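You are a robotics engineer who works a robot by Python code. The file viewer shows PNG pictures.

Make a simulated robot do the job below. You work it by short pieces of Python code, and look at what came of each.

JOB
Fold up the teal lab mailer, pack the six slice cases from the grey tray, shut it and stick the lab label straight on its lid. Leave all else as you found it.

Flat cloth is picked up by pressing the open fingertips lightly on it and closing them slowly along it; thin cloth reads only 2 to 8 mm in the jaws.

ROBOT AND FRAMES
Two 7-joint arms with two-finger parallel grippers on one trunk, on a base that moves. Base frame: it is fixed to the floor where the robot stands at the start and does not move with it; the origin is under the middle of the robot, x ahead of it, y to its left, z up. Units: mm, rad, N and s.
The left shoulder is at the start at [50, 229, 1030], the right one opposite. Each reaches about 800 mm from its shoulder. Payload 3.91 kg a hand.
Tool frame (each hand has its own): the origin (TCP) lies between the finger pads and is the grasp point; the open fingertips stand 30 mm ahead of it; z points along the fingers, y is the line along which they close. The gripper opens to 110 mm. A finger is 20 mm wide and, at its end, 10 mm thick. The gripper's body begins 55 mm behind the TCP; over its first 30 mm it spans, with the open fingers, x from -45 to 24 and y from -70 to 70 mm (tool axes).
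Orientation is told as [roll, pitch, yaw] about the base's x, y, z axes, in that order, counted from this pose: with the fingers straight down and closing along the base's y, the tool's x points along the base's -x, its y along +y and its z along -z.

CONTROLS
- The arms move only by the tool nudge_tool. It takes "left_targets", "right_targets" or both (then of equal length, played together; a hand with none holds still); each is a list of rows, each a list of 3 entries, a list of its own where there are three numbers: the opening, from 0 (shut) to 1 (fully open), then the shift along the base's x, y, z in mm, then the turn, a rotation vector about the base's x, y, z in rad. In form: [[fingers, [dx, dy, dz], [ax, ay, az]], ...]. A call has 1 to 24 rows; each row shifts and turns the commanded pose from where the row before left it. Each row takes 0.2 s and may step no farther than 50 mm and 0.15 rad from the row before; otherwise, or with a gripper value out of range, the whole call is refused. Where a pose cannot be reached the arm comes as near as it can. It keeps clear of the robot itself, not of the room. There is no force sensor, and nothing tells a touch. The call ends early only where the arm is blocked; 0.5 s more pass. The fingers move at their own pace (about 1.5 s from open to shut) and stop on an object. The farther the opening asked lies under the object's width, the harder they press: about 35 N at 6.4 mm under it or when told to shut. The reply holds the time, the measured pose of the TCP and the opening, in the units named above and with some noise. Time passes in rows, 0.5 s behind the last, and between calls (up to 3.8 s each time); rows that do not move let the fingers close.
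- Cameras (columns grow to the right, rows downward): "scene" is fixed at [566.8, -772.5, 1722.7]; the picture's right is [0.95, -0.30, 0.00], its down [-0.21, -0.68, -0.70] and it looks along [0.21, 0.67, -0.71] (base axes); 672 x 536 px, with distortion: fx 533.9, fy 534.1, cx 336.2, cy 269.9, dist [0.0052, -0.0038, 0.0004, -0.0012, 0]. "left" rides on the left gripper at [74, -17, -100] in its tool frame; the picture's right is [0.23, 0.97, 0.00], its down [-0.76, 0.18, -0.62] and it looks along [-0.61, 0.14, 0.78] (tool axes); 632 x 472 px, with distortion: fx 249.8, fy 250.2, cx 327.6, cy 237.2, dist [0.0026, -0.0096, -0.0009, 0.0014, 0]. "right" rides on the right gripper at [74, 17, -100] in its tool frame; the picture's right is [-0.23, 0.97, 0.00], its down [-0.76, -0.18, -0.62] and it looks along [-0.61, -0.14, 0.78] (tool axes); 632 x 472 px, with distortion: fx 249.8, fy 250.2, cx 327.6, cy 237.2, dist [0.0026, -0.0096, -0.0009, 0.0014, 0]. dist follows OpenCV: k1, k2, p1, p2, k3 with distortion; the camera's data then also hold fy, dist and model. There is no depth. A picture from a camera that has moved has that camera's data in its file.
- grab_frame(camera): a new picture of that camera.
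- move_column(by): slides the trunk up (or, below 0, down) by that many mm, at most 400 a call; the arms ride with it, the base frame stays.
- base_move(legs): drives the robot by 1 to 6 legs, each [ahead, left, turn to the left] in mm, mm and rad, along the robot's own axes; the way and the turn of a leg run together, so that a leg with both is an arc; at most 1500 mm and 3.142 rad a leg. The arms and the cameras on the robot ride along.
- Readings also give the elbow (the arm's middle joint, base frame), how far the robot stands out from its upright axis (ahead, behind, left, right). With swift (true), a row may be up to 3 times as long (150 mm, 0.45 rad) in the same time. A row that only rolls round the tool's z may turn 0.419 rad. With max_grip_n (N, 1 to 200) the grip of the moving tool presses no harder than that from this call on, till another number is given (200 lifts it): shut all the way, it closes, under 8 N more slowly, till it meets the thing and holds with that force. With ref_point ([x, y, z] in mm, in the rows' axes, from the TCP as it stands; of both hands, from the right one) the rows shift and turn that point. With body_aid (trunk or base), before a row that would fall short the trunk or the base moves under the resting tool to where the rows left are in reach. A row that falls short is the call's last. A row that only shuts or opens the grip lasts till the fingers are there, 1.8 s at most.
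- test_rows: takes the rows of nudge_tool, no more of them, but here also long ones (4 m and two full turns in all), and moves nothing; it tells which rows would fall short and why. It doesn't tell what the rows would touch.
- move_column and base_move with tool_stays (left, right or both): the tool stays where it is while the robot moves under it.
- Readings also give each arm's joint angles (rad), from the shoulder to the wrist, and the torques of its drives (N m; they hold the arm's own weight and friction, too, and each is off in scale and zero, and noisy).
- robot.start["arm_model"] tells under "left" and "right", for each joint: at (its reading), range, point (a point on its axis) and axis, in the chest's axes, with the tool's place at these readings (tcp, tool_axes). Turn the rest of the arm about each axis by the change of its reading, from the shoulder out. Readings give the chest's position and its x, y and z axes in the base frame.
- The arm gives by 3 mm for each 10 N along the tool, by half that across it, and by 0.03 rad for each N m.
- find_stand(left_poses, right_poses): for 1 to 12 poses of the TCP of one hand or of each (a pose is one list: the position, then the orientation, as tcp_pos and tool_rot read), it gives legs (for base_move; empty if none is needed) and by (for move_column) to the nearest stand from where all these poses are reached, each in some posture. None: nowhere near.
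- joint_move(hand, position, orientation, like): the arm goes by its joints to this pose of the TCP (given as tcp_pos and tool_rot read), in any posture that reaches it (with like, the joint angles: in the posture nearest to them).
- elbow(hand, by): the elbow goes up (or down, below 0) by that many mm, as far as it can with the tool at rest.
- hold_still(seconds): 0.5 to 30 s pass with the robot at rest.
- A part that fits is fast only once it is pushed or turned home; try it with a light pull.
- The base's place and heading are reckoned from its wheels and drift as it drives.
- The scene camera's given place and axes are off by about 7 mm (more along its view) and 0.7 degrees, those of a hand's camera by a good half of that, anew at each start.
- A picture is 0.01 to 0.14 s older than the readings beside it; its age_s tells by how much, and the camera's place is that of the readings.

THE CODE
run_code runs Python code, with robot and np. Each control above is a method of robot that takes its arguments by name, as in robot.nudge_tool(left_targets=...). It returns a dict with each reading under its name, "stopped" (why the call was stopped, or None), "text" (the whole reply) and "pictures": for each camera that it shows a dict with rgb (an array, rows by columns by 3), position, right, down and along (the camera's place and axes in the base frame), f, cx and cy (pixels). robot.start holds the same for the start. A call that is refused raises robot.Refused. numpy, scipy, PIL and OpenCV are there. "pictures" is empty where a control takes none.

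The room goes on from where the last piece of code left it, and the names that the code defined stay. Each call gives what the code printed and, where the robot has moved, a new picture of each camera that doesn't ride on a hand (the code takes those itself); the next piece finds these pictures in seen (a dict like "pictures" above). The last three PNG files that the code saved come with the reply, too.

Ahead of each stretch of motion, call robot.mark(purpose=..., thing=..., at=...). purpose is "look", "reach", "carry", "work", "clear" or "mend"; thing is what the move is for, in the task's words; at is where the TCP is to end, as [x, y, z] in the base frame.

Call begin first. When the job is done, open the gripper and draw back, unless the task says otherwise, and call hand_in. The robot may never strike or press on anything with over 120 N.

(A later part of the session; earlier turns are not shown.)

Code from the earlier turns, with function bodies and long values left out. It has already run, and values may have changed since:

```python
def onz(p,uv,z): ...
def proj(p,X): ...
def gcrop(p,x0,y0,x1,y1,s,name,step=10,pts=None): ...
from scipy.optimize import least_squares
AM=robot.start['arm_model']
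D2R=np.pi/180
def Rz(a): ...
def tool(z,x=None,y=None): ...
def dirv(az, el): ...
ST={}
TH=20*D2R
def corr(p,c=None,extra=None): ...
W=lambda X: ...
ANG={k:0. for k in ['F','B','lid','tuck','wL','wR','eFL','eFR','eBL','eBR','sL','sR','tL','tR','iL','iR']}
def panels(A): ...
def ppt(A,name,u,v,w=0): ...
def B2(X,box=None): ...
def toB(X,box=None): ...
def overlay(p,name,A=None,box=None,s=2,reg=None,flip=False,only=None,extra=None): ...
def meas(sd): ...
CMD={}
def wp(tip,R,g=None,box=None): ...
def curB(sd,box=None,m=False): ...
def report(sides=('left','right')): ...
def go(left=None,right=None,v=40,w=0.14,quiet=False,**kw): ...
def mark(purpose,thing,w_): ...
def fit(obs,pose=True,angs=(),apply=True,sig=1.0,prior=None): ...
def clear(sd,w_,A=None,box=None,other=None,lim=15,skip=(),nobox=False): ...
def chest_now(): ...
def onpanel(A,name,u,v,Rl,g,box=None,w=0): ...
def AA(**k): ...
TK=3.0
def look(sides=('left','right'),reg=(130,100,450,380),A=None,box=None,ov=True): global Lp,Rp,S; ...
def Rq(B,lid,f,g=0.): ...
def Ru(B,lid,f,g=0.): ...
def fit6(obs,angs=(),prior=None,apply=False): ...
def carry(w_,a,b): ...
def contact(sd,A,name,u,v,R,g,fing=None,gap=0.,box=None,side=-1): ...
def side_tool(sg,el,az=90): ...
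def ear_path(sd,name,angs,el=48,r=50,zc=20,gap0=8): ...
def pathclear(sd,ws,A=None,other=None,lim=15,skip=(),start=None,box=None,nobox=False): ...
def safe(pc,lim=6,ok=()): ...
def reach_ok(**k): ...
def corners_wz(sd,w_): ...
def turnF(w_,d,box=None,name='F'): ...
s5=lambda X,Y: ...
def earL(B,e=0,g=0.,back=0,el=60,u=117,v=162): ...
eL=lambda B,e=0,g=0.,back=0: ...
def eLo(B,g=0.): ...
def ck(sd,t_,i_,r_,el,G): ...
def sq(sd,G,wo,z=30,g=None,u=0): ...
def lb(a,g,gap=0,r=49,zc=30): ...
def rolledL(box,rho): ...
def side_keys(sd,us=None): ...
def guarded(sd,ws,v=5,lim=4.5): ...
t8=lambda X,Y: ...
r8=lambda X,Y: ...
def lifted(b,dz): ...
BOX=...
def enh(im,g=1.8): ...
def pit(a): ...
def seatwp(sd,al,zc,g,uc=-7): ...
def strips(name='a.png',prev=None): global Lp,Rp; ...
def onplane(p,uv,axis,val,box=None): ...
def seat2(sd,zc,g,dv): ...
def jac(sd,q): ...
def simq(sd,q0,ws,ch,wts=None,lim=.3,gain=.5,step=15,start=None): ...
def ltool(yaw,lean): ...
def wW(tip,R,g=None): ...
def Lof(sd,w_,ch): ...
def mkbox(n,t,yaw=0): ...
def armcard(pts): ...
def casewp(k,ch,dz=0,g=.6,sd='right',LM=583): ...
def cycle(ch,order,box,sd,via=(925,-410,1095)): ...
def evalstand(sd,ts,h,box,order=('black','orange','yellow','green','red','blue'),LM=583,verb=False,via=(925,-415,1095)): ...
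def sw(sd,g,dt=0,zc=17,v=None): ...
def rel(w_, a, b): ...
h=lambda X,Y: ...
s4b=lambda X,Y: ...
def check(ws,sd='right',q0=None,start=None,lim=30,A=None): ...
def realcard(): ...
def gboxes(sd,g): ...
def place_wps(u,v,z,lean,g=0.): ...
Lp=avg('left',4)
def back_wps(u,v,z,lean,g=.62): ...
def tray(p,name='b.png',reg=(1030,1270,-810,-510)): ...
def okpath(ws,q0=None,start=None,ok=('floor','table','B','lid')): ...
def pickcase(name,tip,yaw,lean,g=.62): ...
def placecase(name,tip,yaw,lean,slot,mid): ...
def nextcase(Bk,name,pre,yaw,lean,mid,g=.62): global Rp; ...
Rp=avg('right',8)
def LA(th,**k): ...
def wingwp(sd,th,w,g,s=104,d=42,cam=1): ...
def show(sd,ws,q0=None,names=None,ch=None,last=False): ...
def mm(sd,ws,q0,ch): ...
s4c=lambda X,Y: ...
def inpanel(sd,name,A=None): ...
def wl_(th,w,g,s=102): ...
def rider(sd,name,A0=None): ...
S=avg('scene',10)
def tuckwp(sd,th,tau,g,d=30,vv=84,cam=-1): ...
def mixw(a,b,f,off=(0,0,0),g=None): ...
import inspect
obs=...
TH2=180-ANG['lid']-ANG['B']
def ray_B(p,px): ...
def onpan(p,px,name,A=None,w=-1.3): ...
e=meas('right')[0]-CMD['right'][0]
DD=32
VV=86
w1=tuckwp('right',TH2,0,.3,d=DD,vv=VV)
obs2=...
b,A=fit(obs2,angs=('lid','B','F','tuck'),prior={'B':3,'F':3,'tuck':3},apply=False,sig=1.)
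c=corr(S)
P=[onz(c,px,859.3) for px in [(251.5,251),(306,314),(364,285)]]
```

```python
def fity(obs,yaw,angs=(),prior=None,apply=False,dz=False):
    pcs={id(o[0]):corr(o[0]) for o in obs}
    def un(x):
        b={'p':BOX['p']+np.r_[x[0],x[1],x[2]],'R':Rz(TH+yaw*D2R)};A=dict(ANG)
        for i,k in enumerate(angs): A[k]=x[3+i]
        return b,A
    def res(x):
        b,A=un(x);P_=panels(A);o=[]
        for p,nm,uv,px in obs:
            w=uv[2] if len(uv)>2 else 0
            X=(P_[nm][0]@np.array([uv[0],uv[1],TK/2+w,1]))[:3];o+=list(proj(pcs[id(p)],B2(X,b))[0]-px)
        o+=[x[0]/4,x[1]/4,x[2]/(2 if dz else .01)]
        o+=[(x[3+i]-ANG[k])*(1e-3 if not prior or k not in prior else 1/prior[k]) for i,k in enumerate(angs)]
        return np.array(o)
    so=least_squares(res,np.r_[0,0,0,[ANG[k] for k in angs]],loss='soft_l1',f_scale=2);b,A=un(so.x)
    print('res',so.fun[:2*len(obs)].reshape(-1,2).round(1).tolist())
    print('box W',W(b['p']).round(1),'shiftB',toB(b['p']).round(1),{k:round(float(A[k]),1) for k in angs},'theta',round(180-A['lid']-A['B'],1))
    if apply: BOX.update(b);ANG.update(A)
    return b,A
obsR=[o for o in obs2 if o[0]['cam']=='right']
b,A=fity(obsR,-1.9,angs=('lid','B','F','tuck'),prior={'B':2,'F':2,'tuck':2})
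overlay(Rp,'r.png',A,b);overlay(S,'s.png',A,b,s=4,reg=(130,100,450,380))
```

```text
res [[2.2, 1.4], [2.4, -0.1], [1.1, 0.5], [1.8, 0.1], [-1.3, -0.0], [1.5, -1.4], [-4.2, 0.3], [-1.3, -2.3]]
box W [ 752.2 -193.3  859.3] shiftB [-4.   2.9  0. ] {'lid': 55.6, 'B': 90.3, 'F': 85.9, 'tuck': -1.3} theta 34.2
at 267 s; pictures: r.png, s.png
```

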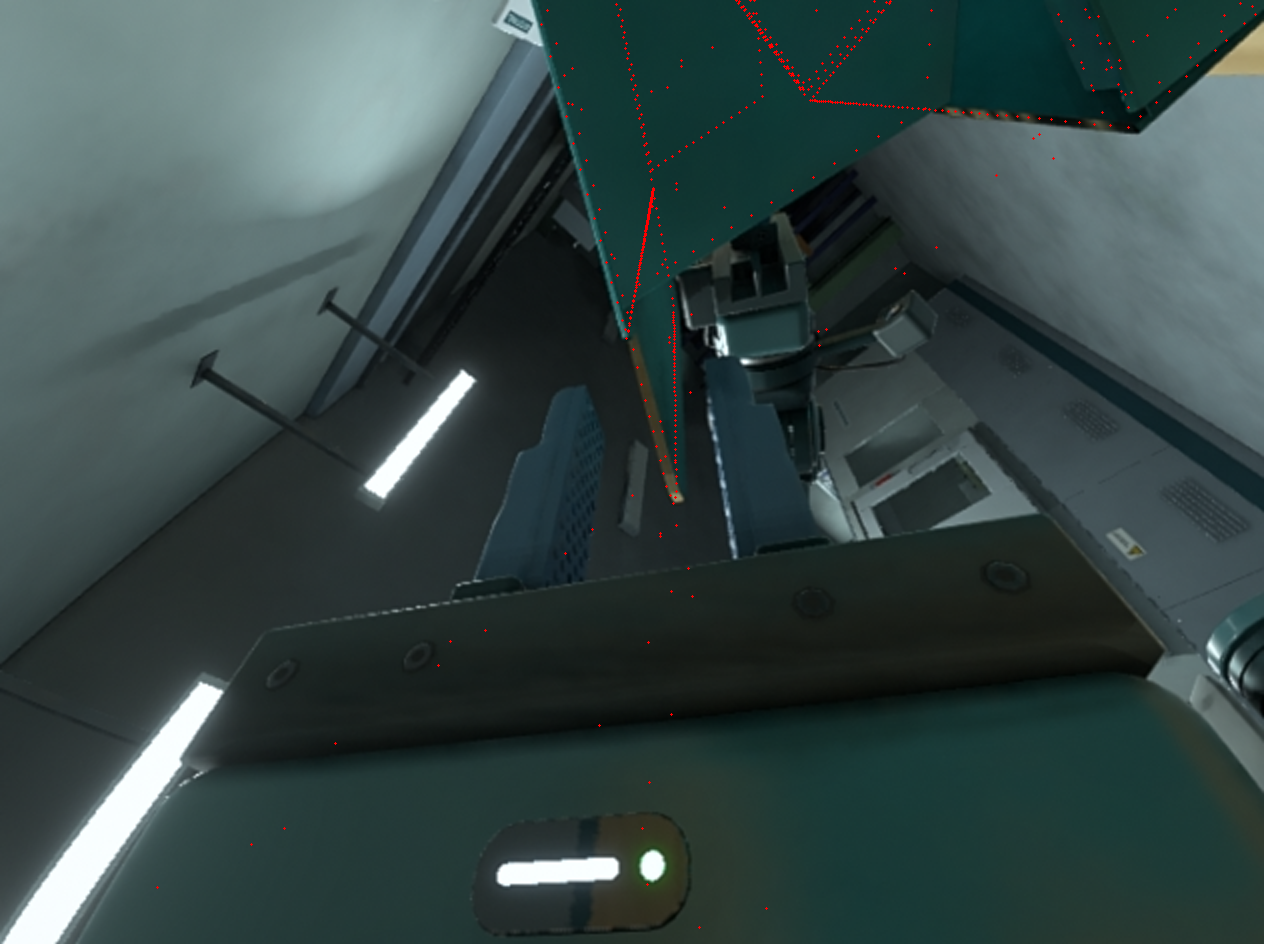

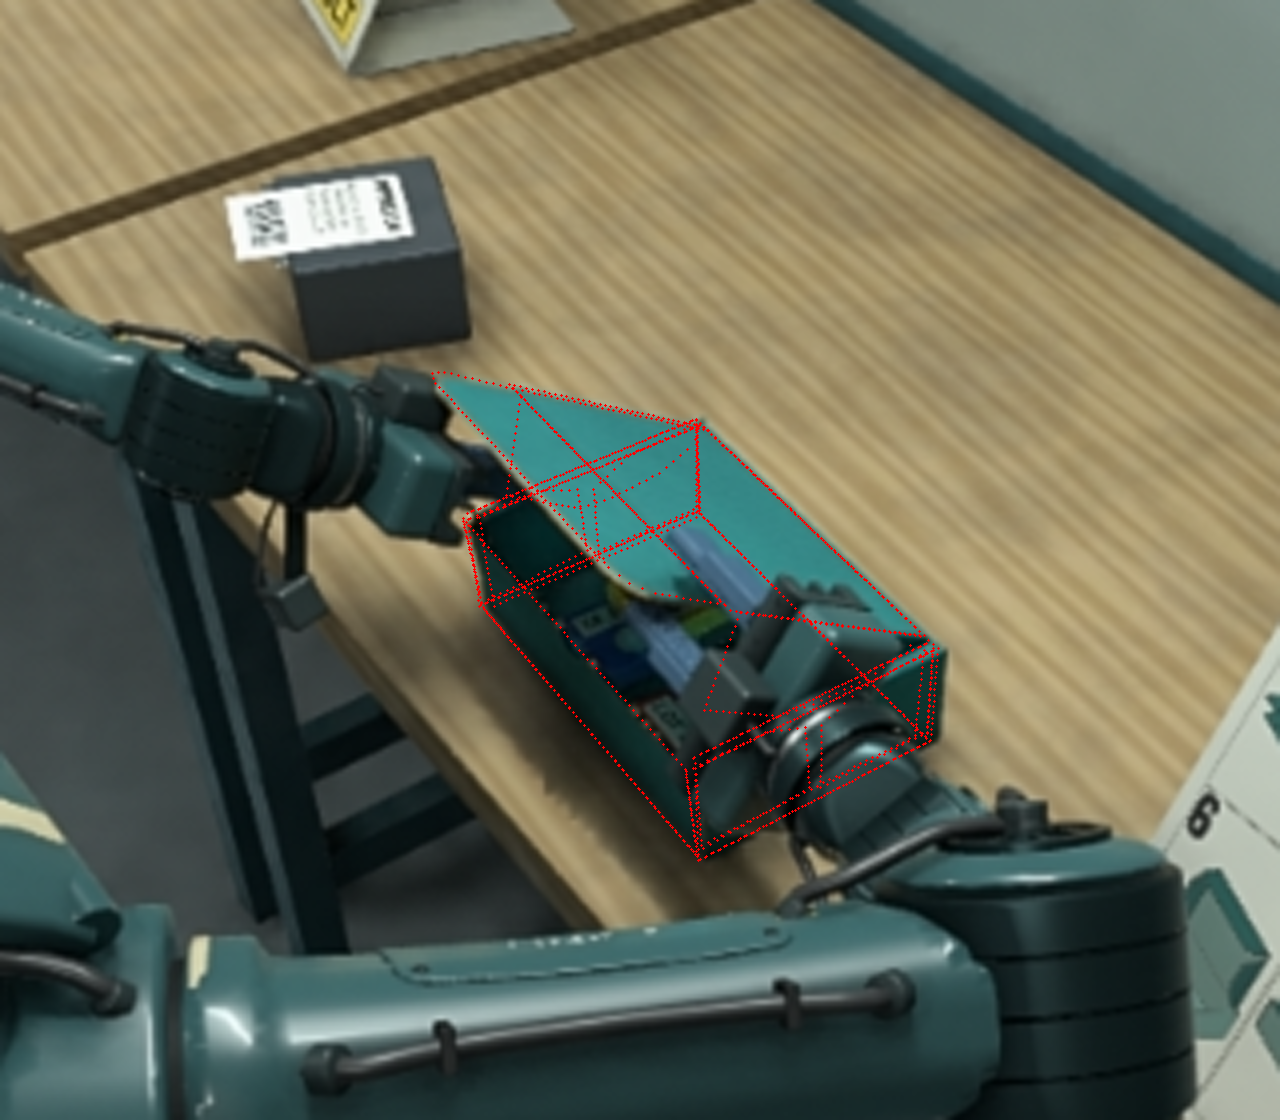

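```python
BOX.update(b);ANG.update(A);ANG['tuck']=0.
TH2=180-ANG['lid']-ANG['B'];print(TH2);print(inpanel('right','tuck'))
for sd in ('left','right'): print(np.array(AM[sd]['range']).round(2).tolist())
print(curB('left'))
```

```text
34.15659073489276
(array([178.95802163, -84.99359996,  -1.90687576]), array([[-0.99970497, -0.00139765, -0.02424932],
       [-0.02427116,  0.01862993,  0.99953181],
       [-0.00094524,  0.99982547, -0.01865836]]))
[[-1.15, 2.97], [-0.4, 2.57], [-2.57, 2.57], [0.03, 2.51], [-2.86, 2.86], [-2.01, 2.01], [-3.0, 3.0]]
[[-1.15, 2.97], [-0.4, 2.57], [-2.57, 2.57], [0.03, 2.51], [-2.86, 2.86], [-2.01, 2.01], [-3.0, 3.0]]
(array([-37.75197907, 100.19091574,  90.54338098]), array([[-0.55596508, -0.06083559,  0.82897639],
       [-0.09391684,  0.9955291 ,  0.0100716 ],
       [-0.82588283, -0.07225539, -0.5591929 ]]))
at 267 s; pictures: none, as the robot has not moved
```

```python
DD=31;VV=85
def tw(th,tau,g=0.,B=None,vv=None,**k):
    B=ANG['B'] if B is None else B
    return onpanel(AA(B=B,lid=180-th-B,tuck=tau),'tuck',298+DD,-(VV if vv is None else vv),tool([0,1,0],x=[-1,0,0]),g)
def TA(th,tau,B=None):
    B=ANG['B'] if B is None else B
    return AA(B=B,lid=180-th-B,tuck=tau)
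fold=[tw(TH2,0)]+[tw(TH2-3*t/97,t) for t in np.linspace(8,97,12)]+[tw(th,97,B=88) for th in (28,24,20)]
qR=show('right',fold[::3])
for th,tau,B in [(31,97,90),(26,97,88),(24,97,88),(23,97,88),(20,97,88)]:
    A_=TA(th,tau,B);print(th,tau,'tip',ppt(A_,'tuck',362,0).round(1) if True else '',clear('right',tw(th,tau,B=B),A_,lim=12))
print('F top',ppt(ANG,'F',-147.5,0).round(1))
t0,R0=curB('left')
L1=wp(t0,R0,.15);L2=wp(t0-45*R0[:,2],R0,.15);L3=wp(t0-55*R0[:,2]+[0,55,10],R0,.1)
print(pathclear('left',[L1,L2,L3],lim=20))
for nm,Rp_ in [('camdown',tool(dirv(-10,-45),x=[0,0,-1])),('camleft',tool(dirv(-10,-45),x=[0,1,0])),('camright',tool(dirv(-10,-45),x=[0,-1,0]))]:
    print(nm)
    ws=[L2,L3,wp([-75,165,165],Rp_,0),wp([-50,40,150],Rp_,0),wp([-55,40,77],Rp_,0)]
    q=show('left',ws)
    print(pathclear('left',ws[:3],lim=20,start=L1),clear('left',ws[-1],TA(0,90),lim=40))
```

```text
r 0 [ 1.46  0.47 -2.28  1.44 -2.23 -0.87  2.62] m 0.29 err 0 card 115 elb [ 545. -675. 1242.] wrist rel [ 462. -181. -252.]
r 1 [ 1.34  0.52 -2.12  1.42 -2.4  -0.81  2.25] m 0.32 err 0 card 114 elb [ 533. -688. 1211.] wrist rel [ 456. -181. -266.]
r 2 [ 1.27  0.51 -2.07  1.38 -2.47 -0.81  1.84] m 0.39 err 0 card 107 elb [ 528. -687. 1195.] wrist rel [ 456. -180. -281.]
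r 3 [ 1.24  0.48 -2.07  1.31 -2.48 -0.84  1.41] m 0.38 err 0 card 96 elb [ 528. -679. 1186.] wrist rel [ 461. -181. -294.]
r 4 [ 1.23  0.45 -2.08  1.23 -2.48 -0.89  0.99] m 0.38 err 0 card 83 elb [ 531. -668. 1180.] wrist rel [ 471. -182. -304.]
r 5 [ 1.16  0.41 -2.08  1.14 -2.49 -0.93  0.78] m 0.37 err 0 card 73 elb [ 527. -657. 1162.] wrist rel [ 467. -181. -332.]
31 97 tip [-77.7   0.   92.8] {'tuck': (0, 'f-'), 'wR': (2, 'f+')}
26 97 tip [-76.2   0.   79.3] {'tuck': (0, 'f+'), 'wR': (2, 'f+')}
24 97 tip [-76.3   0.   73.9] {'tuck': (0, 'f+'), 'wR': (2, 'f+')}
23 97 tip [-76.2   0.   71.2] {'tuck': (0, 'f+'), 'wR': (2, 'f+')}
20 97 tip [-75.9   0.   63.1] {'tuck': (0, 'f-'), 'wR': (2, 'f+'), 'eFR': (9, 'F+'), 'sR': (7, 'F+'), 'tR': (7, 'F+'), 'iR': (7, 'F+')}
F top [-81.1   0.   72.8]
{'tuck': (3, 'aux', '0/8'), 'wL': (-2, 'f+', '0/8'), 'eFL': (10, 'f+', '0/8'), 'sL': (8, 'f+', '0/8'), 'tL': (8, 'f+', '0/8'), 'iL': (8, 'f+', '0/8')}
camdown
l 0 [ 0.75  1.06 -1.34  2.17 -0.03 -1.04  1.53] m 0.34 err 0 card 465 elb [ 345.  162. 1166.] wrist rel [ 309.  234. -188.]
l 1 [ 0.75  1.25 -1.32  2.19  0.02 -0.88  1.53] m 0.32 err 0 card 505 elb [ 309.  188. 1206.] wrist rel [ 305.  290. -173.]
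l 2 [ 0.48  0.78 -1.34  1.23 -1.94 -1.57  2.88] m 0.12 err 0 card 495 elb [ 343.  106. 1082.] wrist rel [ 346.  326. -418.]
l 3 [ 0.54  0.5  -1.42  1.15 -1.93 -1.53  2.68] m 0.16 err 0 card 373 elb [ 381.   35. 1047.] wrist rel [ 361.  200. -433.]
l 4 [ 0.51  0.26 -1.45  0.64 -1.94 -1.7   2.91] m 0.09 err 0 card 375 elb [ 386.  -36. 1021.] wrist rel [ 356.  200. -506.]
{'tuck': (3, 'aux', '0/21'), 'wL': (6, 'f+', '0/21'), 'eFL': (19, 'f+', '0/21'), 'sL': (16, 'f+', '0/21'), 'tL': (16, 'f+', '0/21'), 'iL': (17, 'f+', '0/21'), 'table': (-17, 'cam', '20/21')} {'floor': (12, 'body'), 'F': (-7, 'F-'), 'lid': (-4, 'f+'), 'tuck': (-5, 'F+'), 'eFL': (18, 'body'), 'sL': (19, 'body'), 'iL': (20, 'body'), 'table': (-17, 'body')}
camleft
l 0 [ 0.75  1.06 -1.34  2.17 -0.03 -1.04  1.53] m 0.34 err 0 card 465 elb [ 345.  162. 1166.] wrist rel [ 309.  234. -188.]
l 1 [ 0.75  1.25 -1.32  2.19  0.02 -0.88  1.53] m 0.32 err 0 card 505 elb [ 309.  188. 1206.] wrist rel [ 305.  290. -173.]
l 2 [ 0.63  0.79 -1.59  1.23 -1.8  -1.67  1.16] m 0.32 err 0 card 466 elb [ 366.  109. 1099.] wrist rel [ 346.  326. -418.]
l 3 [ 0.61  0.51 -1.55  1.15 -1.83 -1.6   0.97] m 0.35 err 0 card 373 elb [ 395.   37. 1057.] wrist rel [ 361.  200. -433.]
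l 4 [ 0.53  0.27 -1.54  0.64 -1.86 -1.73  1.21] m 0.28 err 0 card 375 elb [ 392.  -35. 1025.] wrist rel [ 356.  200. -506.]
{'tuck': (3, 'aux', '0/29'), 'wL': (6, 'f+', '0/29'), 'eFL': (19, 'f+', '0/29'), 'sL': (16, 'f+', '0/29'), 'tL': (16, 'f+', '0/29'), 'iL': (17, 'f+', '0/29')} {'floor': (13, 'body'), 'F': (-6, 'F-'), 'lid': (-4, 'f+'), 'tuck': (-7, 'F-'), 'table': (-15, 'cam')}
camright
l 0 [ 0.75  1.06 -1.34  2.17 -0.03 -1.04  1.53] m 0.34 err 0 card 465 elb [ 345.  162. 1166.] wrist rel [ 309.  234. -188.]
l 1 [ 0.75  1.25 -1.32  2.19  0.02 -0.88  1.53] m 0.32 err 0 card 505 elb [ 309.  188. 1206.] wrist rel [ 305.  290. -173.]
l 2 [ 0.84  0.76 -1.97  1.23 -1.57 -1.83  3.  ] m 0.0 err 128 card 493 elb [ 403.  103. 1122.] wrist rel [ 345.  325. -418.]
l 3 [ 0.79  0.49 -1.89  1.15 -1.59 -1.76  3.  ] m 0.0 err 124 card 373 elb [ 431.   33. 1083.] wrist rel [ 361.  200. -433.]
l 4 [ 0.63  0.25 -1.85  0.64 -1.58 -1.83  3.  ] m 0.0 err 134 card 375 elb [ 412.  -37. 1037.] wrist rel [ 356.  200. -506.]
{'tuck': (3, 'aux', '0/26'), 'wL': (6, 'f+', '0/26'), 'eFL': (19, 'f+', '0/26'), 'sL': (16, 'f+', '0/26'), 'tL': (16, 'f+', '0/26'), 'iL': (17, 'f+', '0/26')} {'floor': (13, 'body'), 'F': (-6, 'F+'), 'lid': (-4, 'f-'), 'tuck': (-7, 'F+'), 'eFL': (29, 'aux'), 'sL': (29, 'aux'), 'iL': (30, 'aux'), 'table': (-14, 'body')}
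at 267 s; pictures: none, as the robot has not moved
```

```python
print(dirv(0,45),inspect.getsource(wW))
Ra=tool(dirv(-10,42),x=[0,0,-1])
for nm,xh in [('camleft',[0,1,0]),('diag',[0,1,-1])]:
    Rp_=tool(dirv(-10,42),x=xh)
    print(nm)
    ws=[L2,L3,wp([-75,175,165],Rp_,0),wp([-50,50,160],Rp_,0),wp([-55,50,80],Rp_,0)]
    q=show('left',ws)
    print(pathclear('left',ws[:3],lim=20,start=L1),clear('left',ws[-1],TA(0,90),lim=40))
    if nm=='camleft':
        for az in (-20,0,15):
            Rl=tool(dirv(az,0),x=[0,1,0]);Rl2=tool(dirv(az+18,12),x=[0,1,0])
            w2=[wp([-80,80,140],Rp_,0),wW([680,262,934],Rl,.3),wW([715,262,932],Rl,.3),wW([700,240,1000],Rl,0),wW([695,-190,1000],Rl2,0),wW([705,-190,950],Rl2,0)]
            print('az',az,[round(Lof('left',w_,chest_now())) for w_ in w2]);show('left',w2,q)
```

```text
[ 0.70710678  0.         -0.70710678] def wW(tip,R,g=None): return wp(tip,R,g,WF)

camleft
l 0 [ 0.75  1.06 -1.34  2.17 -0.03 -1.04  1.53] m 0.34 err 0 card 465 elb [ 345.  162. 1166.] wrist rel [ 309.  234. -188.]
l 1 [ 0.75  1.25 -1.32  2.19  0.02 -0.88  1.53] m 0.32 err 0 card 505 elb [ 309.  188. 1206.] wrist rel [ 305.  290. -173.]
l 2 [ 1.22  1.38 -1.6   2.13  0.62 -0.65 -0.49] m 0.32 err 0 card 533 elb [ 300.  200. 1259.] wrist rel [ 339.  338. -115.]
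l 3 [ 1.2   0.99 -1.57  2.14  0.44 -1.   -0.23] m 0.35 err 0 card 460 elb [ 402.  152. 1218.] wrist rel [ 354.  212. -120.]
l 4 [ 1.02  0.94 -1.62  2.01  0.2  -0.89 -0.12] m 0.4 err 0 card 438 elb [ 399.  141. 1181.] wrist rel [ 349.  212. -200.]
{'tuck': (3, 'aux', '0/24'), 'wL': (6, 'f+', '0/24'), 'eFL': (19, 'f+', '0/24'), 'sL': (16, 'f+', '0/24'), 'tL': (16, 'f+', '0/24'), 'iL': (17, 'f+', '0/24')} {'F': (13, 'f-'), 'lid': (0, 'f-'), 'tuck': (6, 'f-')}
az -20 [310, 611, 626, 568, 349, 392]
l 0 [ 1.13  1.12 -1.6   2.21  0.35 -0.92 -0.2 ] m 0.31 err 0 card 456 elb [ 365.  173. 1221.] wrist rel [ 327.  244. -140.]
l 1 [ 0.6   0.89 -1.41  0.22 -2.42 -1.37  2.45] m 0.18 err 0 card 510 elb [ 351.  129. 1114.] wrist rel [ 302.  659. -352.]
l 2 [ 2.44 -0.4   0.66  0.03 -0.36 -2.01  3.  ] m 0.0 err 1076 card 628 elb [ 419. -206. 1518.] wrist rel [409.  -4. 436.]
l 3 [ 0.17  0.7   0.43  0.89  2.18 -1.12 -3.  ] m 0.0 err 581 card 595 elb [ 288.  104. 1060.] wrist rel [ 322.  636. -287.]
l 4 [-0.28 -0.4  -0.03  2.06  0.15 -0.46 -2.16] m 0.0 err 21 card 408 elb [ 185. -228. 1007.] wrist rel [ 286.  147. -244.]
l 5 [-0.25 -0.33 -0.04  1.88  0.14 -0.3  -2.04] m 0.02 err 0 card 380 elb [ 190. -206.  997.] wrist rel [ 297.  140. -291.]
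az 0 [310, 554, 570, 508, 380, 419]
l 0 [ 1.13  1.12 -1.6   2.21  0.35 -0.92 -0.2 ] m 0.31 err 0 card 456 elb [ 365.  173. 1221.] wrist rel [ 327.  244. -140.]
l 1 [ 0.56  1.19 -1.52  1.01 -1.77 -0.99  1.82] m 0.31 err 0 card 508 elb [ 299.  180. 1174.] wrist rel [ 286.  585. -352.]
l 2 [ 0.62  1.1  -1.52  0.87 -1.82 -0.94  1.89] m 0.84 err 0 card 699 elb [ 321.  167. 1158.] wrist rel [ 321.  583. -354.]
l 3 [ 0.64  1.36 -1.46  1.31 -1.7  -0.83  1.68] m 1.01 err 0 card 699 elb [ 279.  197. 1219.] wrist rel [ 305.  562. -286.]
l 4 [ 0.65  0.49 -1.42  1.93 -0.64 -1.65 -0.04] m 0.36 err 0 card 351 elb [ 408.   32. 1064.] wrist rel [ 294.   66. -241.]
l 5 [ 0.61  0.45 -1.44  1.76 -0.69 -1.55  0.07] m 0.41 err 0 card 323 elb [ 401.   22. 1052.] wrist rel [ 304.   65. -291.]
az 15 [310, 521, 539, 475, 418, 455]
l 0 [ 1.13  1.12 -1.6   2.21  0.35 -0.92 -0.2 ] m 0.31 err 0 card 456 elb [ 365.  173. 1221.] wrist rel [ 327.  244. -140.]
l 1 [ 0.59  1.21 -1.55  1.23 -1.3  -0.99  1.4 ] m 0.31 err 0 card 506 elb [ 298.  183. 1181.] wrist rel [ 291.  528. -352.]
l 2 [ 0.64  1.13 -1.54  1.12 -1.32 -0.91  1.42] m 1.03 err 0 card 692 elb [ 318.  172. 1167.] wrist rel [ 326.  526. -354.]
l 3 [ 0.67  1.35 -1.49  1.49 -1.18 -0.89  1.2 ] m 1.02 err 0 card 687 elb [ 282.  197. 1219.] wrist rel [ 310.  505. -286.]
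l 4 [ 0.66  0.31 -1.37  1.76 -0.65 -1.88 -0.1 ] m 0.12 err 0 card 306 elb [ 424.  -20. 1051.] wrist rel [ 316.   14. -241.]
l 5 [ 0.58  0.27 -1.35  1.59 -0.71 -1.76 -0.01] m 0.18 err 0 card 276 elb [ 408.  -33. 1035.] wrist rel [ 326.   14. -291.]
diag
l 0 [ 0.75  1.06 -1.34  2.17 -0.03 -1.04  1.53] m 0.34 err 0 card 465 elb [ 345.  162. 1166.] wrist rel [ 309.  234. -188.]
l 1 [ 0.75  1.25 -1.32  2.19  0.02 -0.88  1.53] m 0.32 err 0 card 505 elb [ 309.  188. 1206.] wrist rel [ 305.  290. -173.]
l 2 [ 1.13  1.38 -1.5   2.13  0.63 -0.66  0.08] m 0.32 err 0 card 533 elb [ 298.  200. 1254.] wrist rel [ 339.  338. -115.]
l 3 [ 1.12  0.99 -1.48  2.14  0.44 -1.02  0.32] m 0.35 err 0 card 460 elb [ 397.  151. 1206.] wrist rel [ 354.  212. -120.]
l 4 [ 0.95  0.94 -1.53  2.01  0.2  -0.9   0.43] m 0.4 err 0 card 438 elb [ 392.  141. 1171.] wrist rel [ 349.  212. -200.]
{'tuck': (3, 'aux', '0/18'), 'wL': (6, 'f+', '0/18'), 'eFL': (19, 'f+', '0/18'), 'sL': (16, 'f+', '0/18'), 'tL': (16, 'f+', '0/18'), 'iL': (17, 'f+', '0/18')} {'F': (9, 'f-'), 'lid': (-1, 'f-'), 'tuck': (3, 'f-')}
at 267 s; pictures: none, as the robot has not moved
```

```python
e=meas('right')[0]-CMD['right'][0];CMD['right'][0]=CMD['right'][0]+e
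w1=tw(TH2,0,.3);w2=tw(TH2,0,0)
mark('reach','tuck flap of the mailer lid',w2)
go(right=[w2,w2],v=10,quiet=True)
print(ST['right_opening'])
report(('right',))
```

```text
2.1
right tipB [-72.4 -85.3 174.6] errB [ 0.8 -0.3 -1.1] rerr [ 0.002 -0.002 -0.005] open 2.1 q [ 1.47  0.45 -2.3   1.44 -2.2  -0.88  2.61] elb [-192. -485.  386.]
at 268 s; pictures: scene
```

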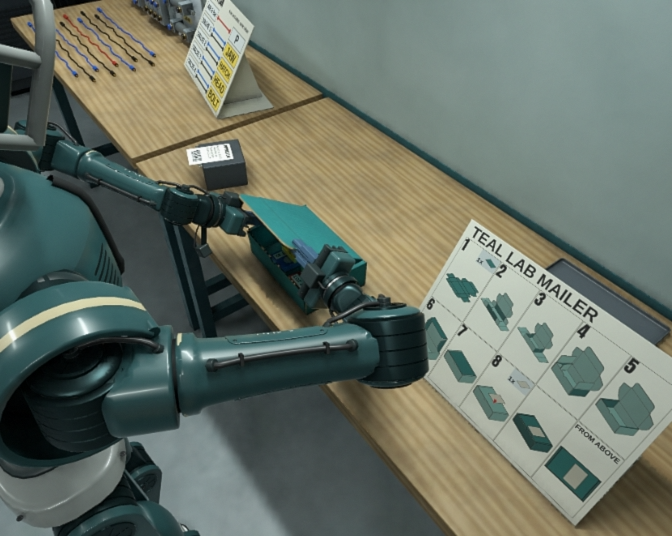

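```python
t0,R0=curB('left')
L1=wp(t0,R0,.15);L2=wp(t0-42*R0[:,2],R0,.15);L3=wp(t0-55*R0[:,2]+[0,55,0],R0,.1)
print(pathclear('left',[L1,L2,L3],lim=20))
mark('clear','left wing of the mailer lid',L3)
go(left=[L1],quiet=True)
print(ST['left_opening'])
go(left=[L2,L3],v=25,quiet=True)
look();report()
```

```text
{'tuck': (3, 'aux', '0/8'), 'wL': (-2, 'f+', '0/8'), 'eFL': (10, 'f+', '0/8'), 'sL': (8, 'f+', '0/8'), 'tL': (8, 'f+', '0/8'), 'iL': (8, 'f+', '0/8')}
16.8
left tipB [-82.2 152.9 118.1] errB [ 1.1 -1.5 -3.3] rerr [-0.002 -0.003 -0.005] open 10.9 q [ 0.7   1.23 -1.3   2.16 -0.02 -0.86  1.54] elb [-457.  364.  335.]
right tipB [-74.1 -85.6 176.6] errB [-0.8 -0.6  1. ] rerr [ 0.    -0.002  0.002] open 1.6 q [ 1.47  0.45 -2.3   1.44 -2.2  -0.88  2.61] elb [-192. -487.  386.]
at 271 s; pictures: scene, l.png, r.png, s.png
```

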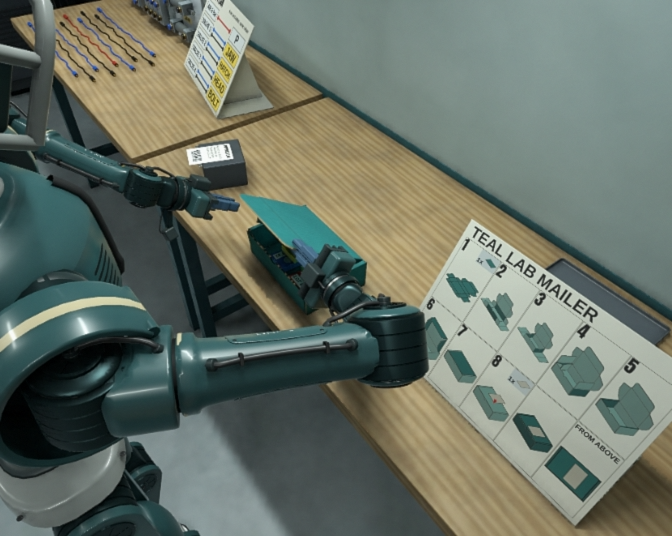

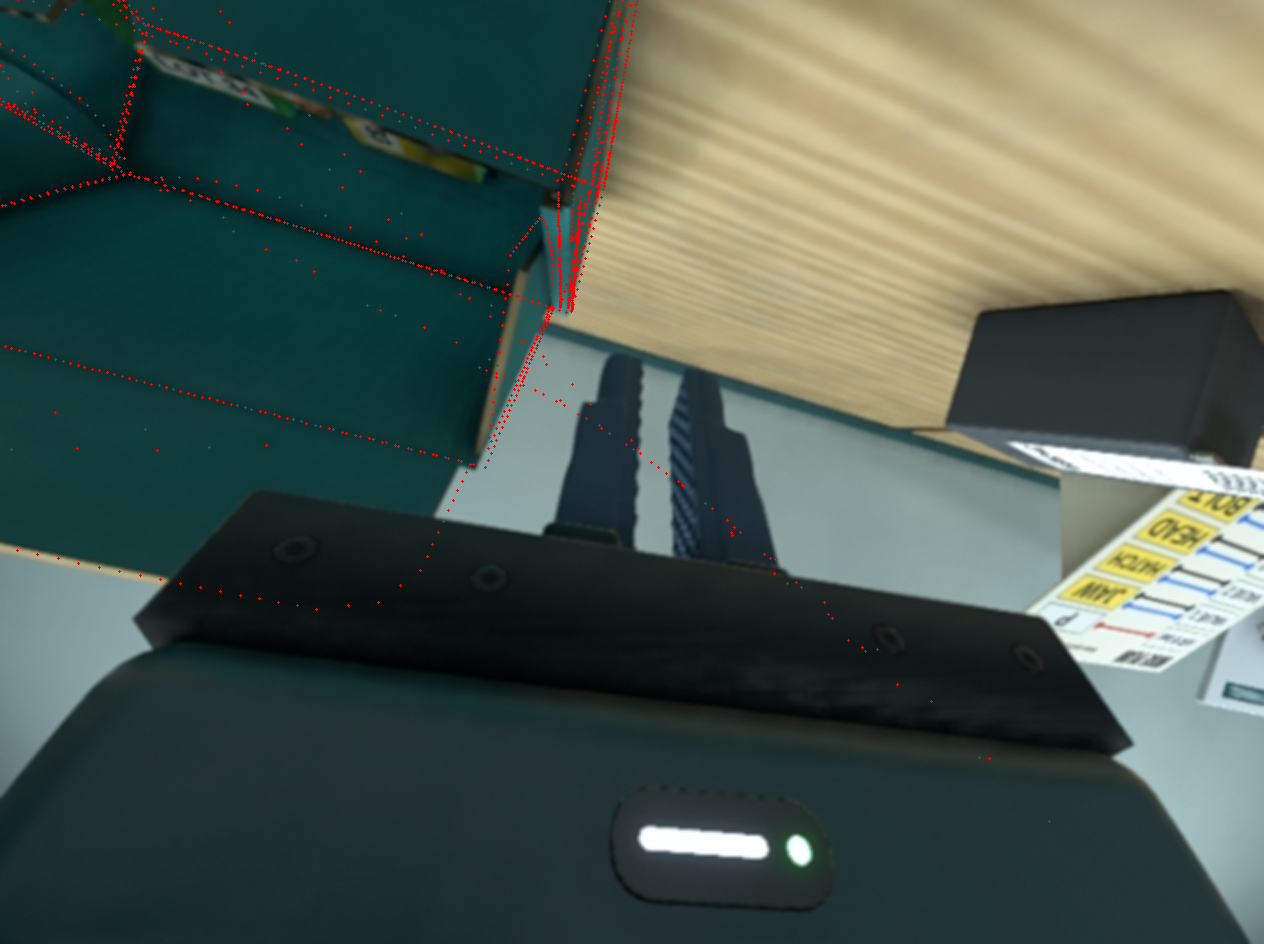

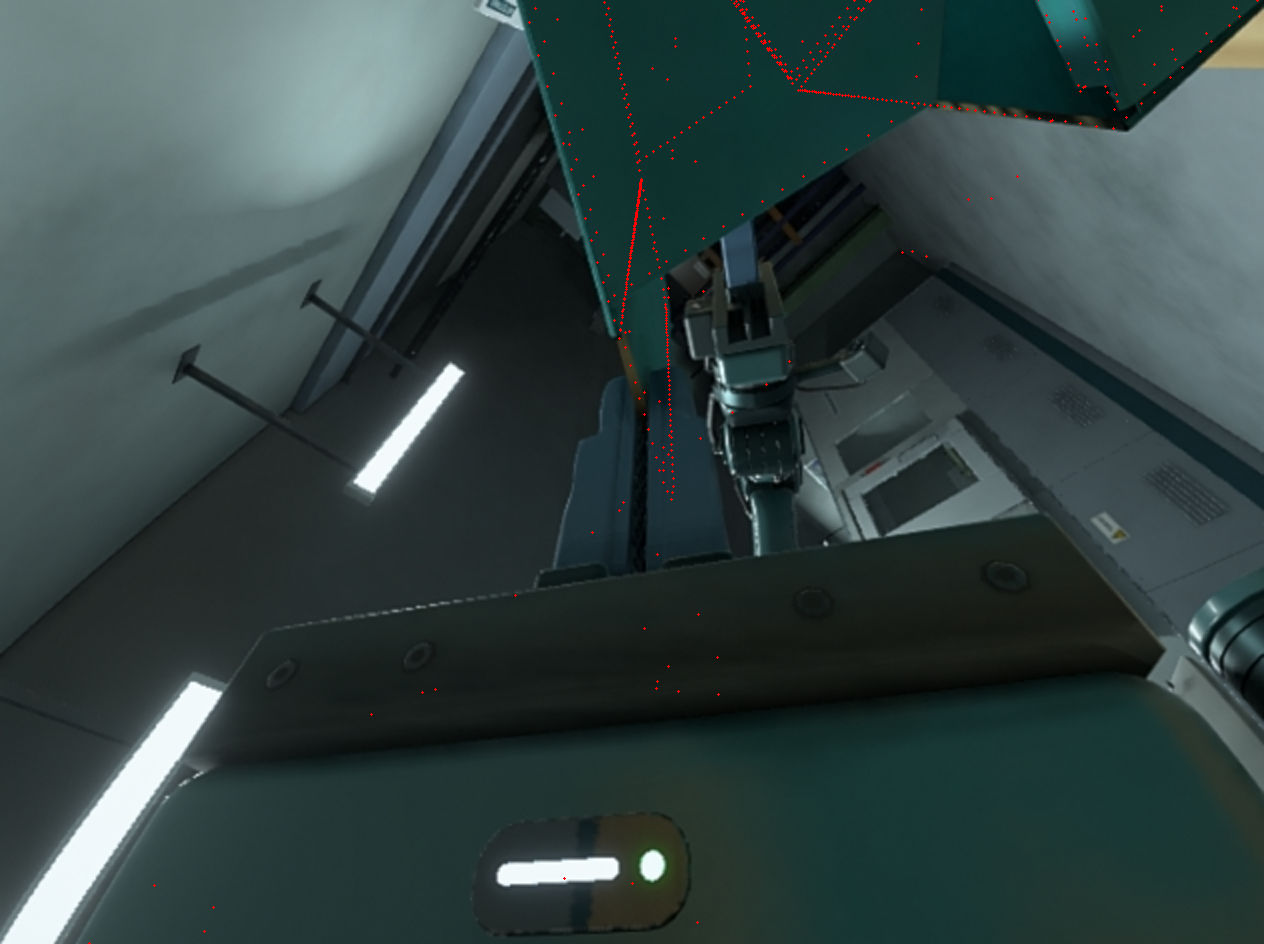

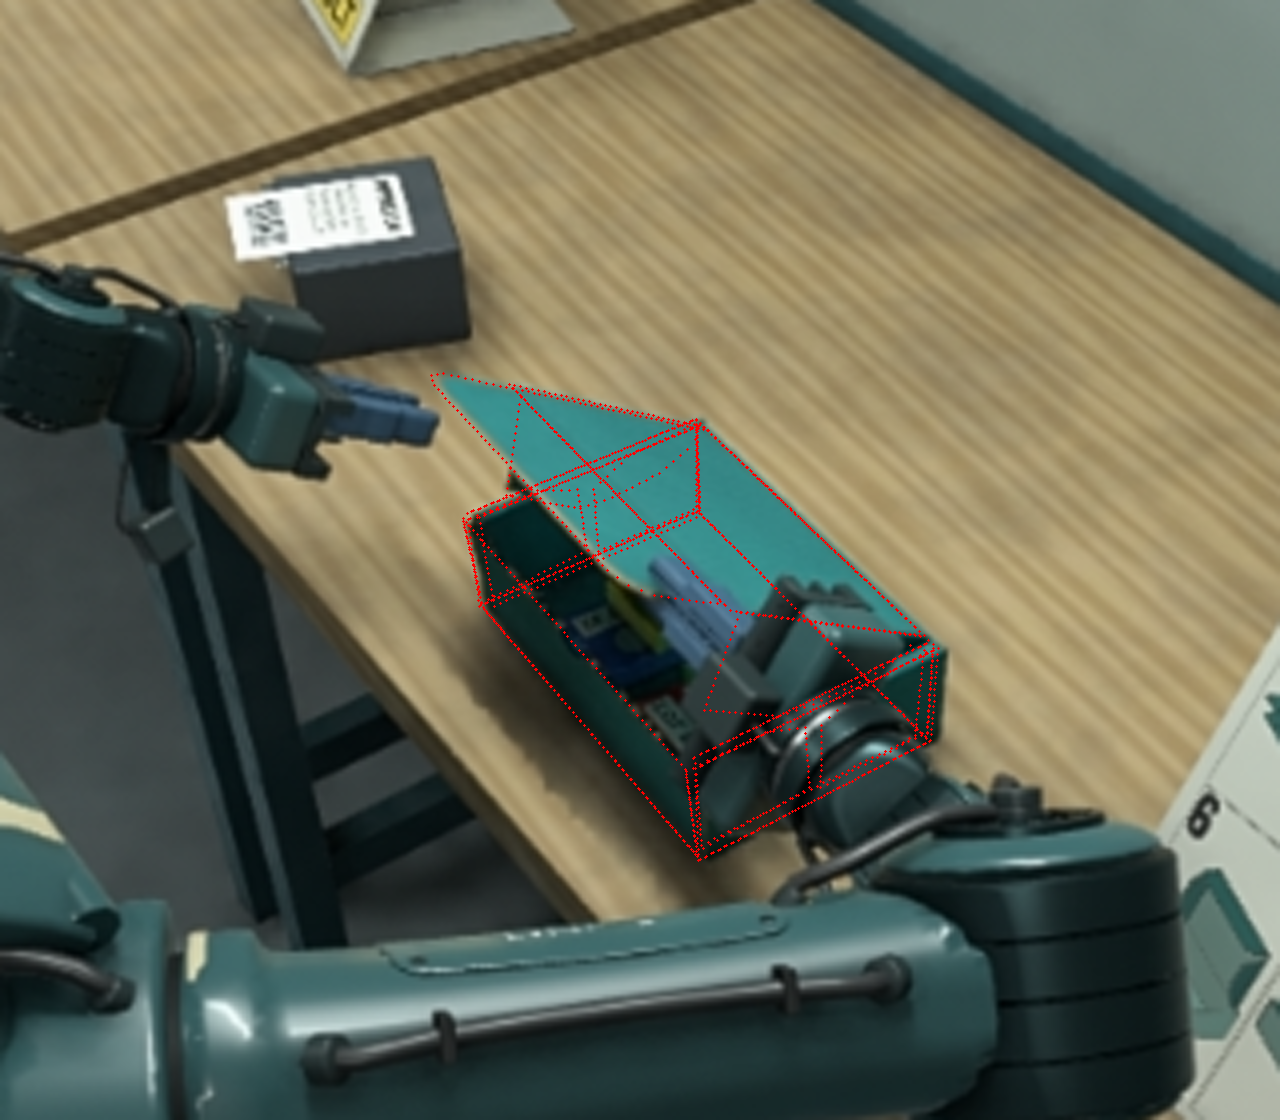

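```python
RPL=tool(dirv(-10,42),x=[0,1,0])
LW=wp([-65,150,160],RPL,0)
e=meas('left')[0]-CMD['left'][0];CMD['left'][0]=CMD['left'][0]+e
Lc=tuple(CMD['left'])
n=10
lw=[mixw(Lc,LW,(i+1)/n,off=(0,12*np.sin(np.pi*(i+1)/n),0),g=0) for i in range(n)]
for tau in (0,30,60,90): print(pathclear('left',lw,A=TA(33,tau),lim=30))
fold=[tw(TH2-4*(i+1)/n,92*(i+1)/n) for i in range(n)]
show('right',fold,last=True);show('left',lw,last=True)
mark('work','tuck flap of the mailer lid',fold[-1])
go(left=lw,right=fold,v=30,w=.11,quiet=True)
ANG.update(TA(TH2-4,92))
look();report()
```

```text
{}
{}
{}
{}
r 9 [ 1.22  0.45 -2.07  1.24 -2.48 -0.88  1.05] m 0.38 err 0 card 85 elb [ 530. -670. 1179.] wrist rel [ 468. -181. -305.]
l 9 [ 1.23  1.29 -1.62  2.13  0.56 -0.71 -0.41] m 0.38 err 0 card 544 elb [ 324.  193. 1251.] wrist rel [ 347.  313. -120.]
left tipB [-65.2 149.9 160.1] errB [-0.2 -0.   0.1] rerr [ 0.005 -0.    -0.006] open 0.0 q [ 1.24  1.3  -1.63  2.13  0.56 -0.71 -0.42] elb [-442.  371.  391.]
right tipB [-67.6 -86.1 121.7] errB [ 0.3 -1.1 -0.4] rerr [0.002 0.007 0.002] open 1.6 q [ 1.19  0.46 -2.02  1.24 -2.54 -0.87  1.09] elb [-210. -486.  312.]
at 275 s; pictures: scene, l.png, r.png, s.png
```

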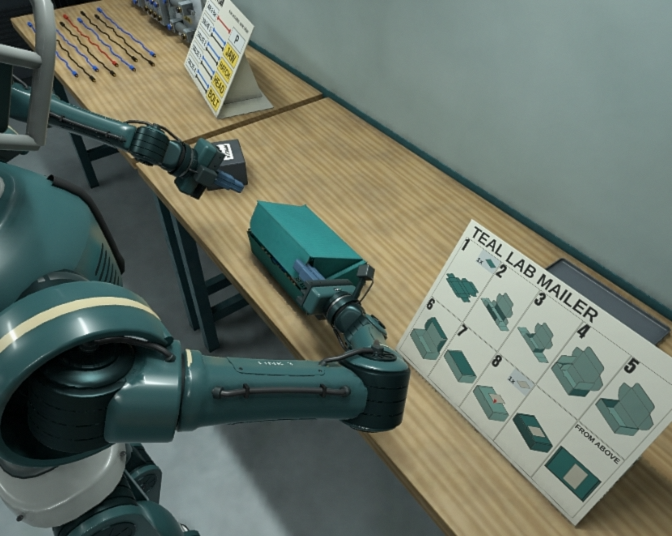

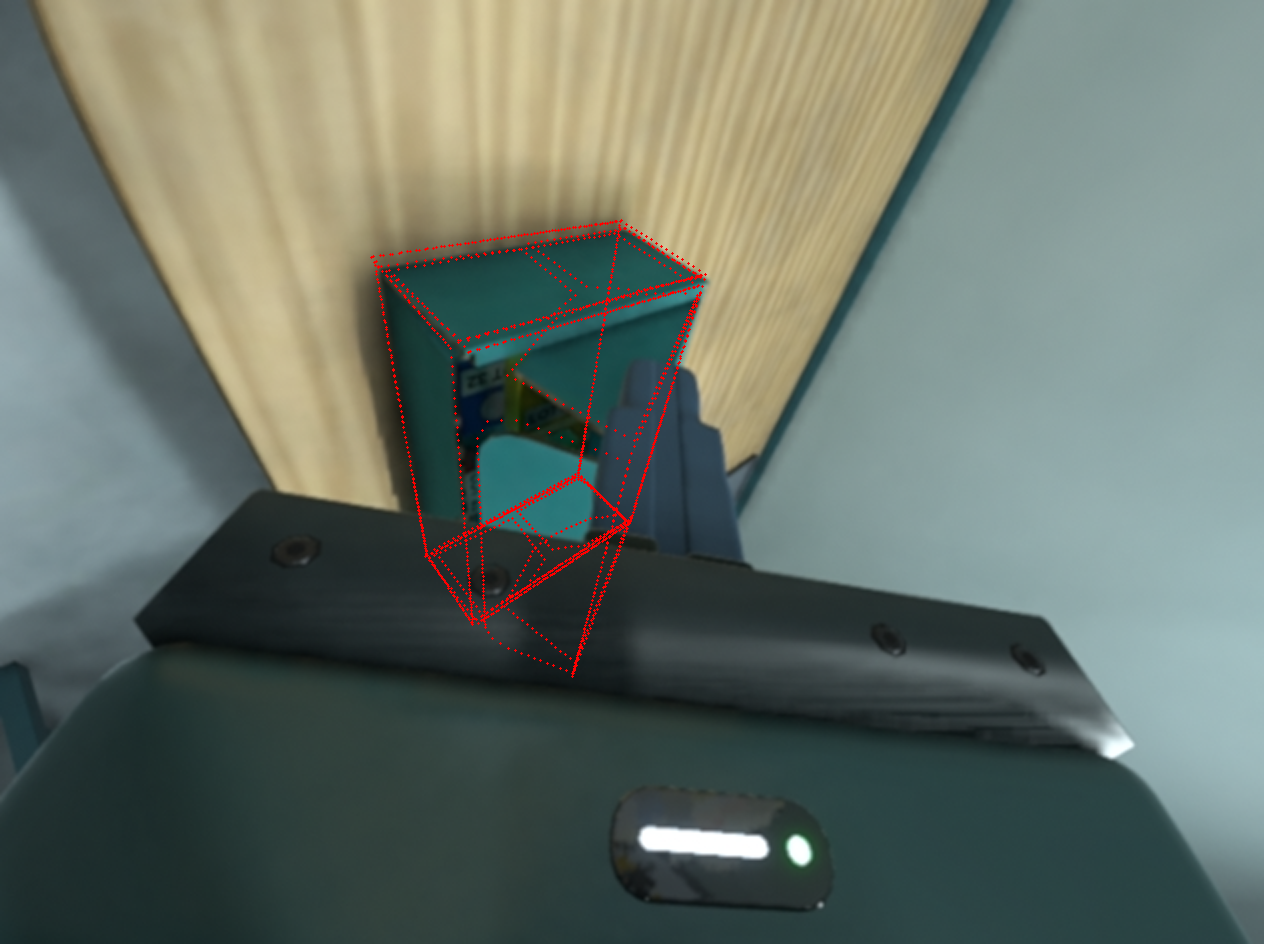

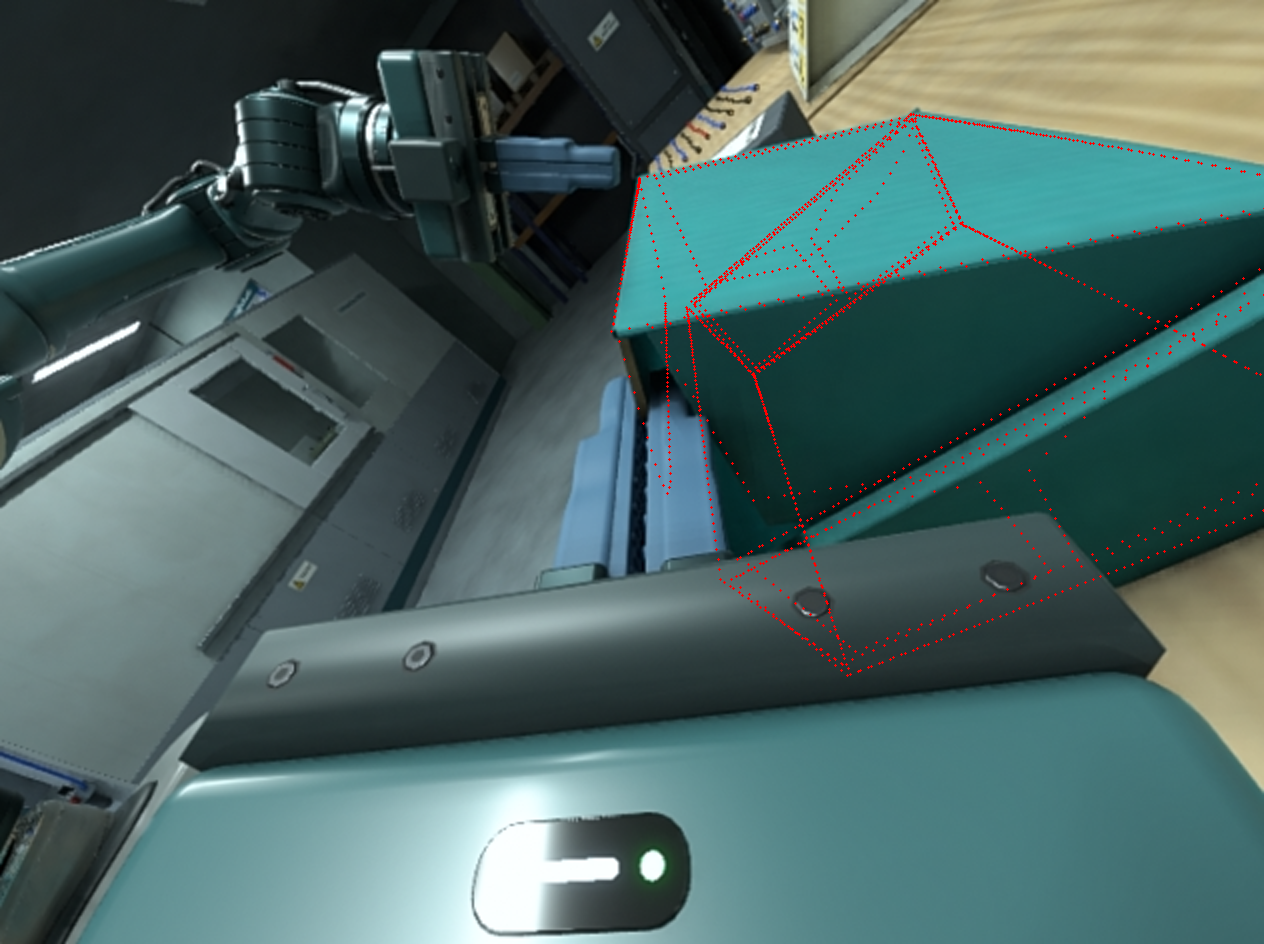

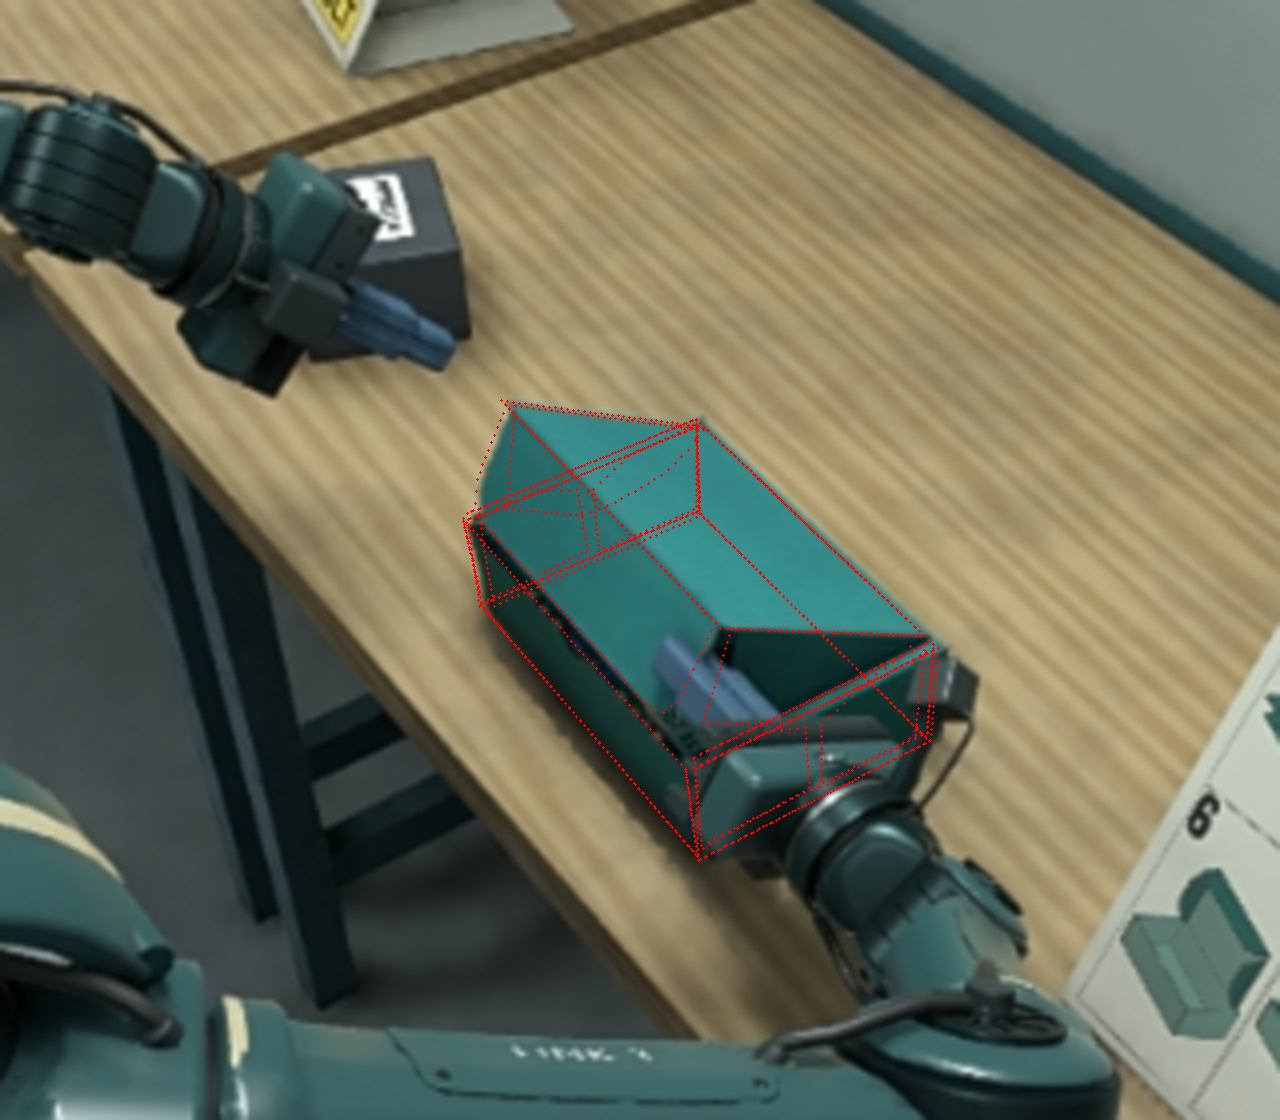

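```python
gcrop(Lp,180,110,360,280,6,'a.png');gcrop(Rp,290,150,420,290,7,'b.png')
```

```text
at 275 s; pictures: a.png, b.png
```

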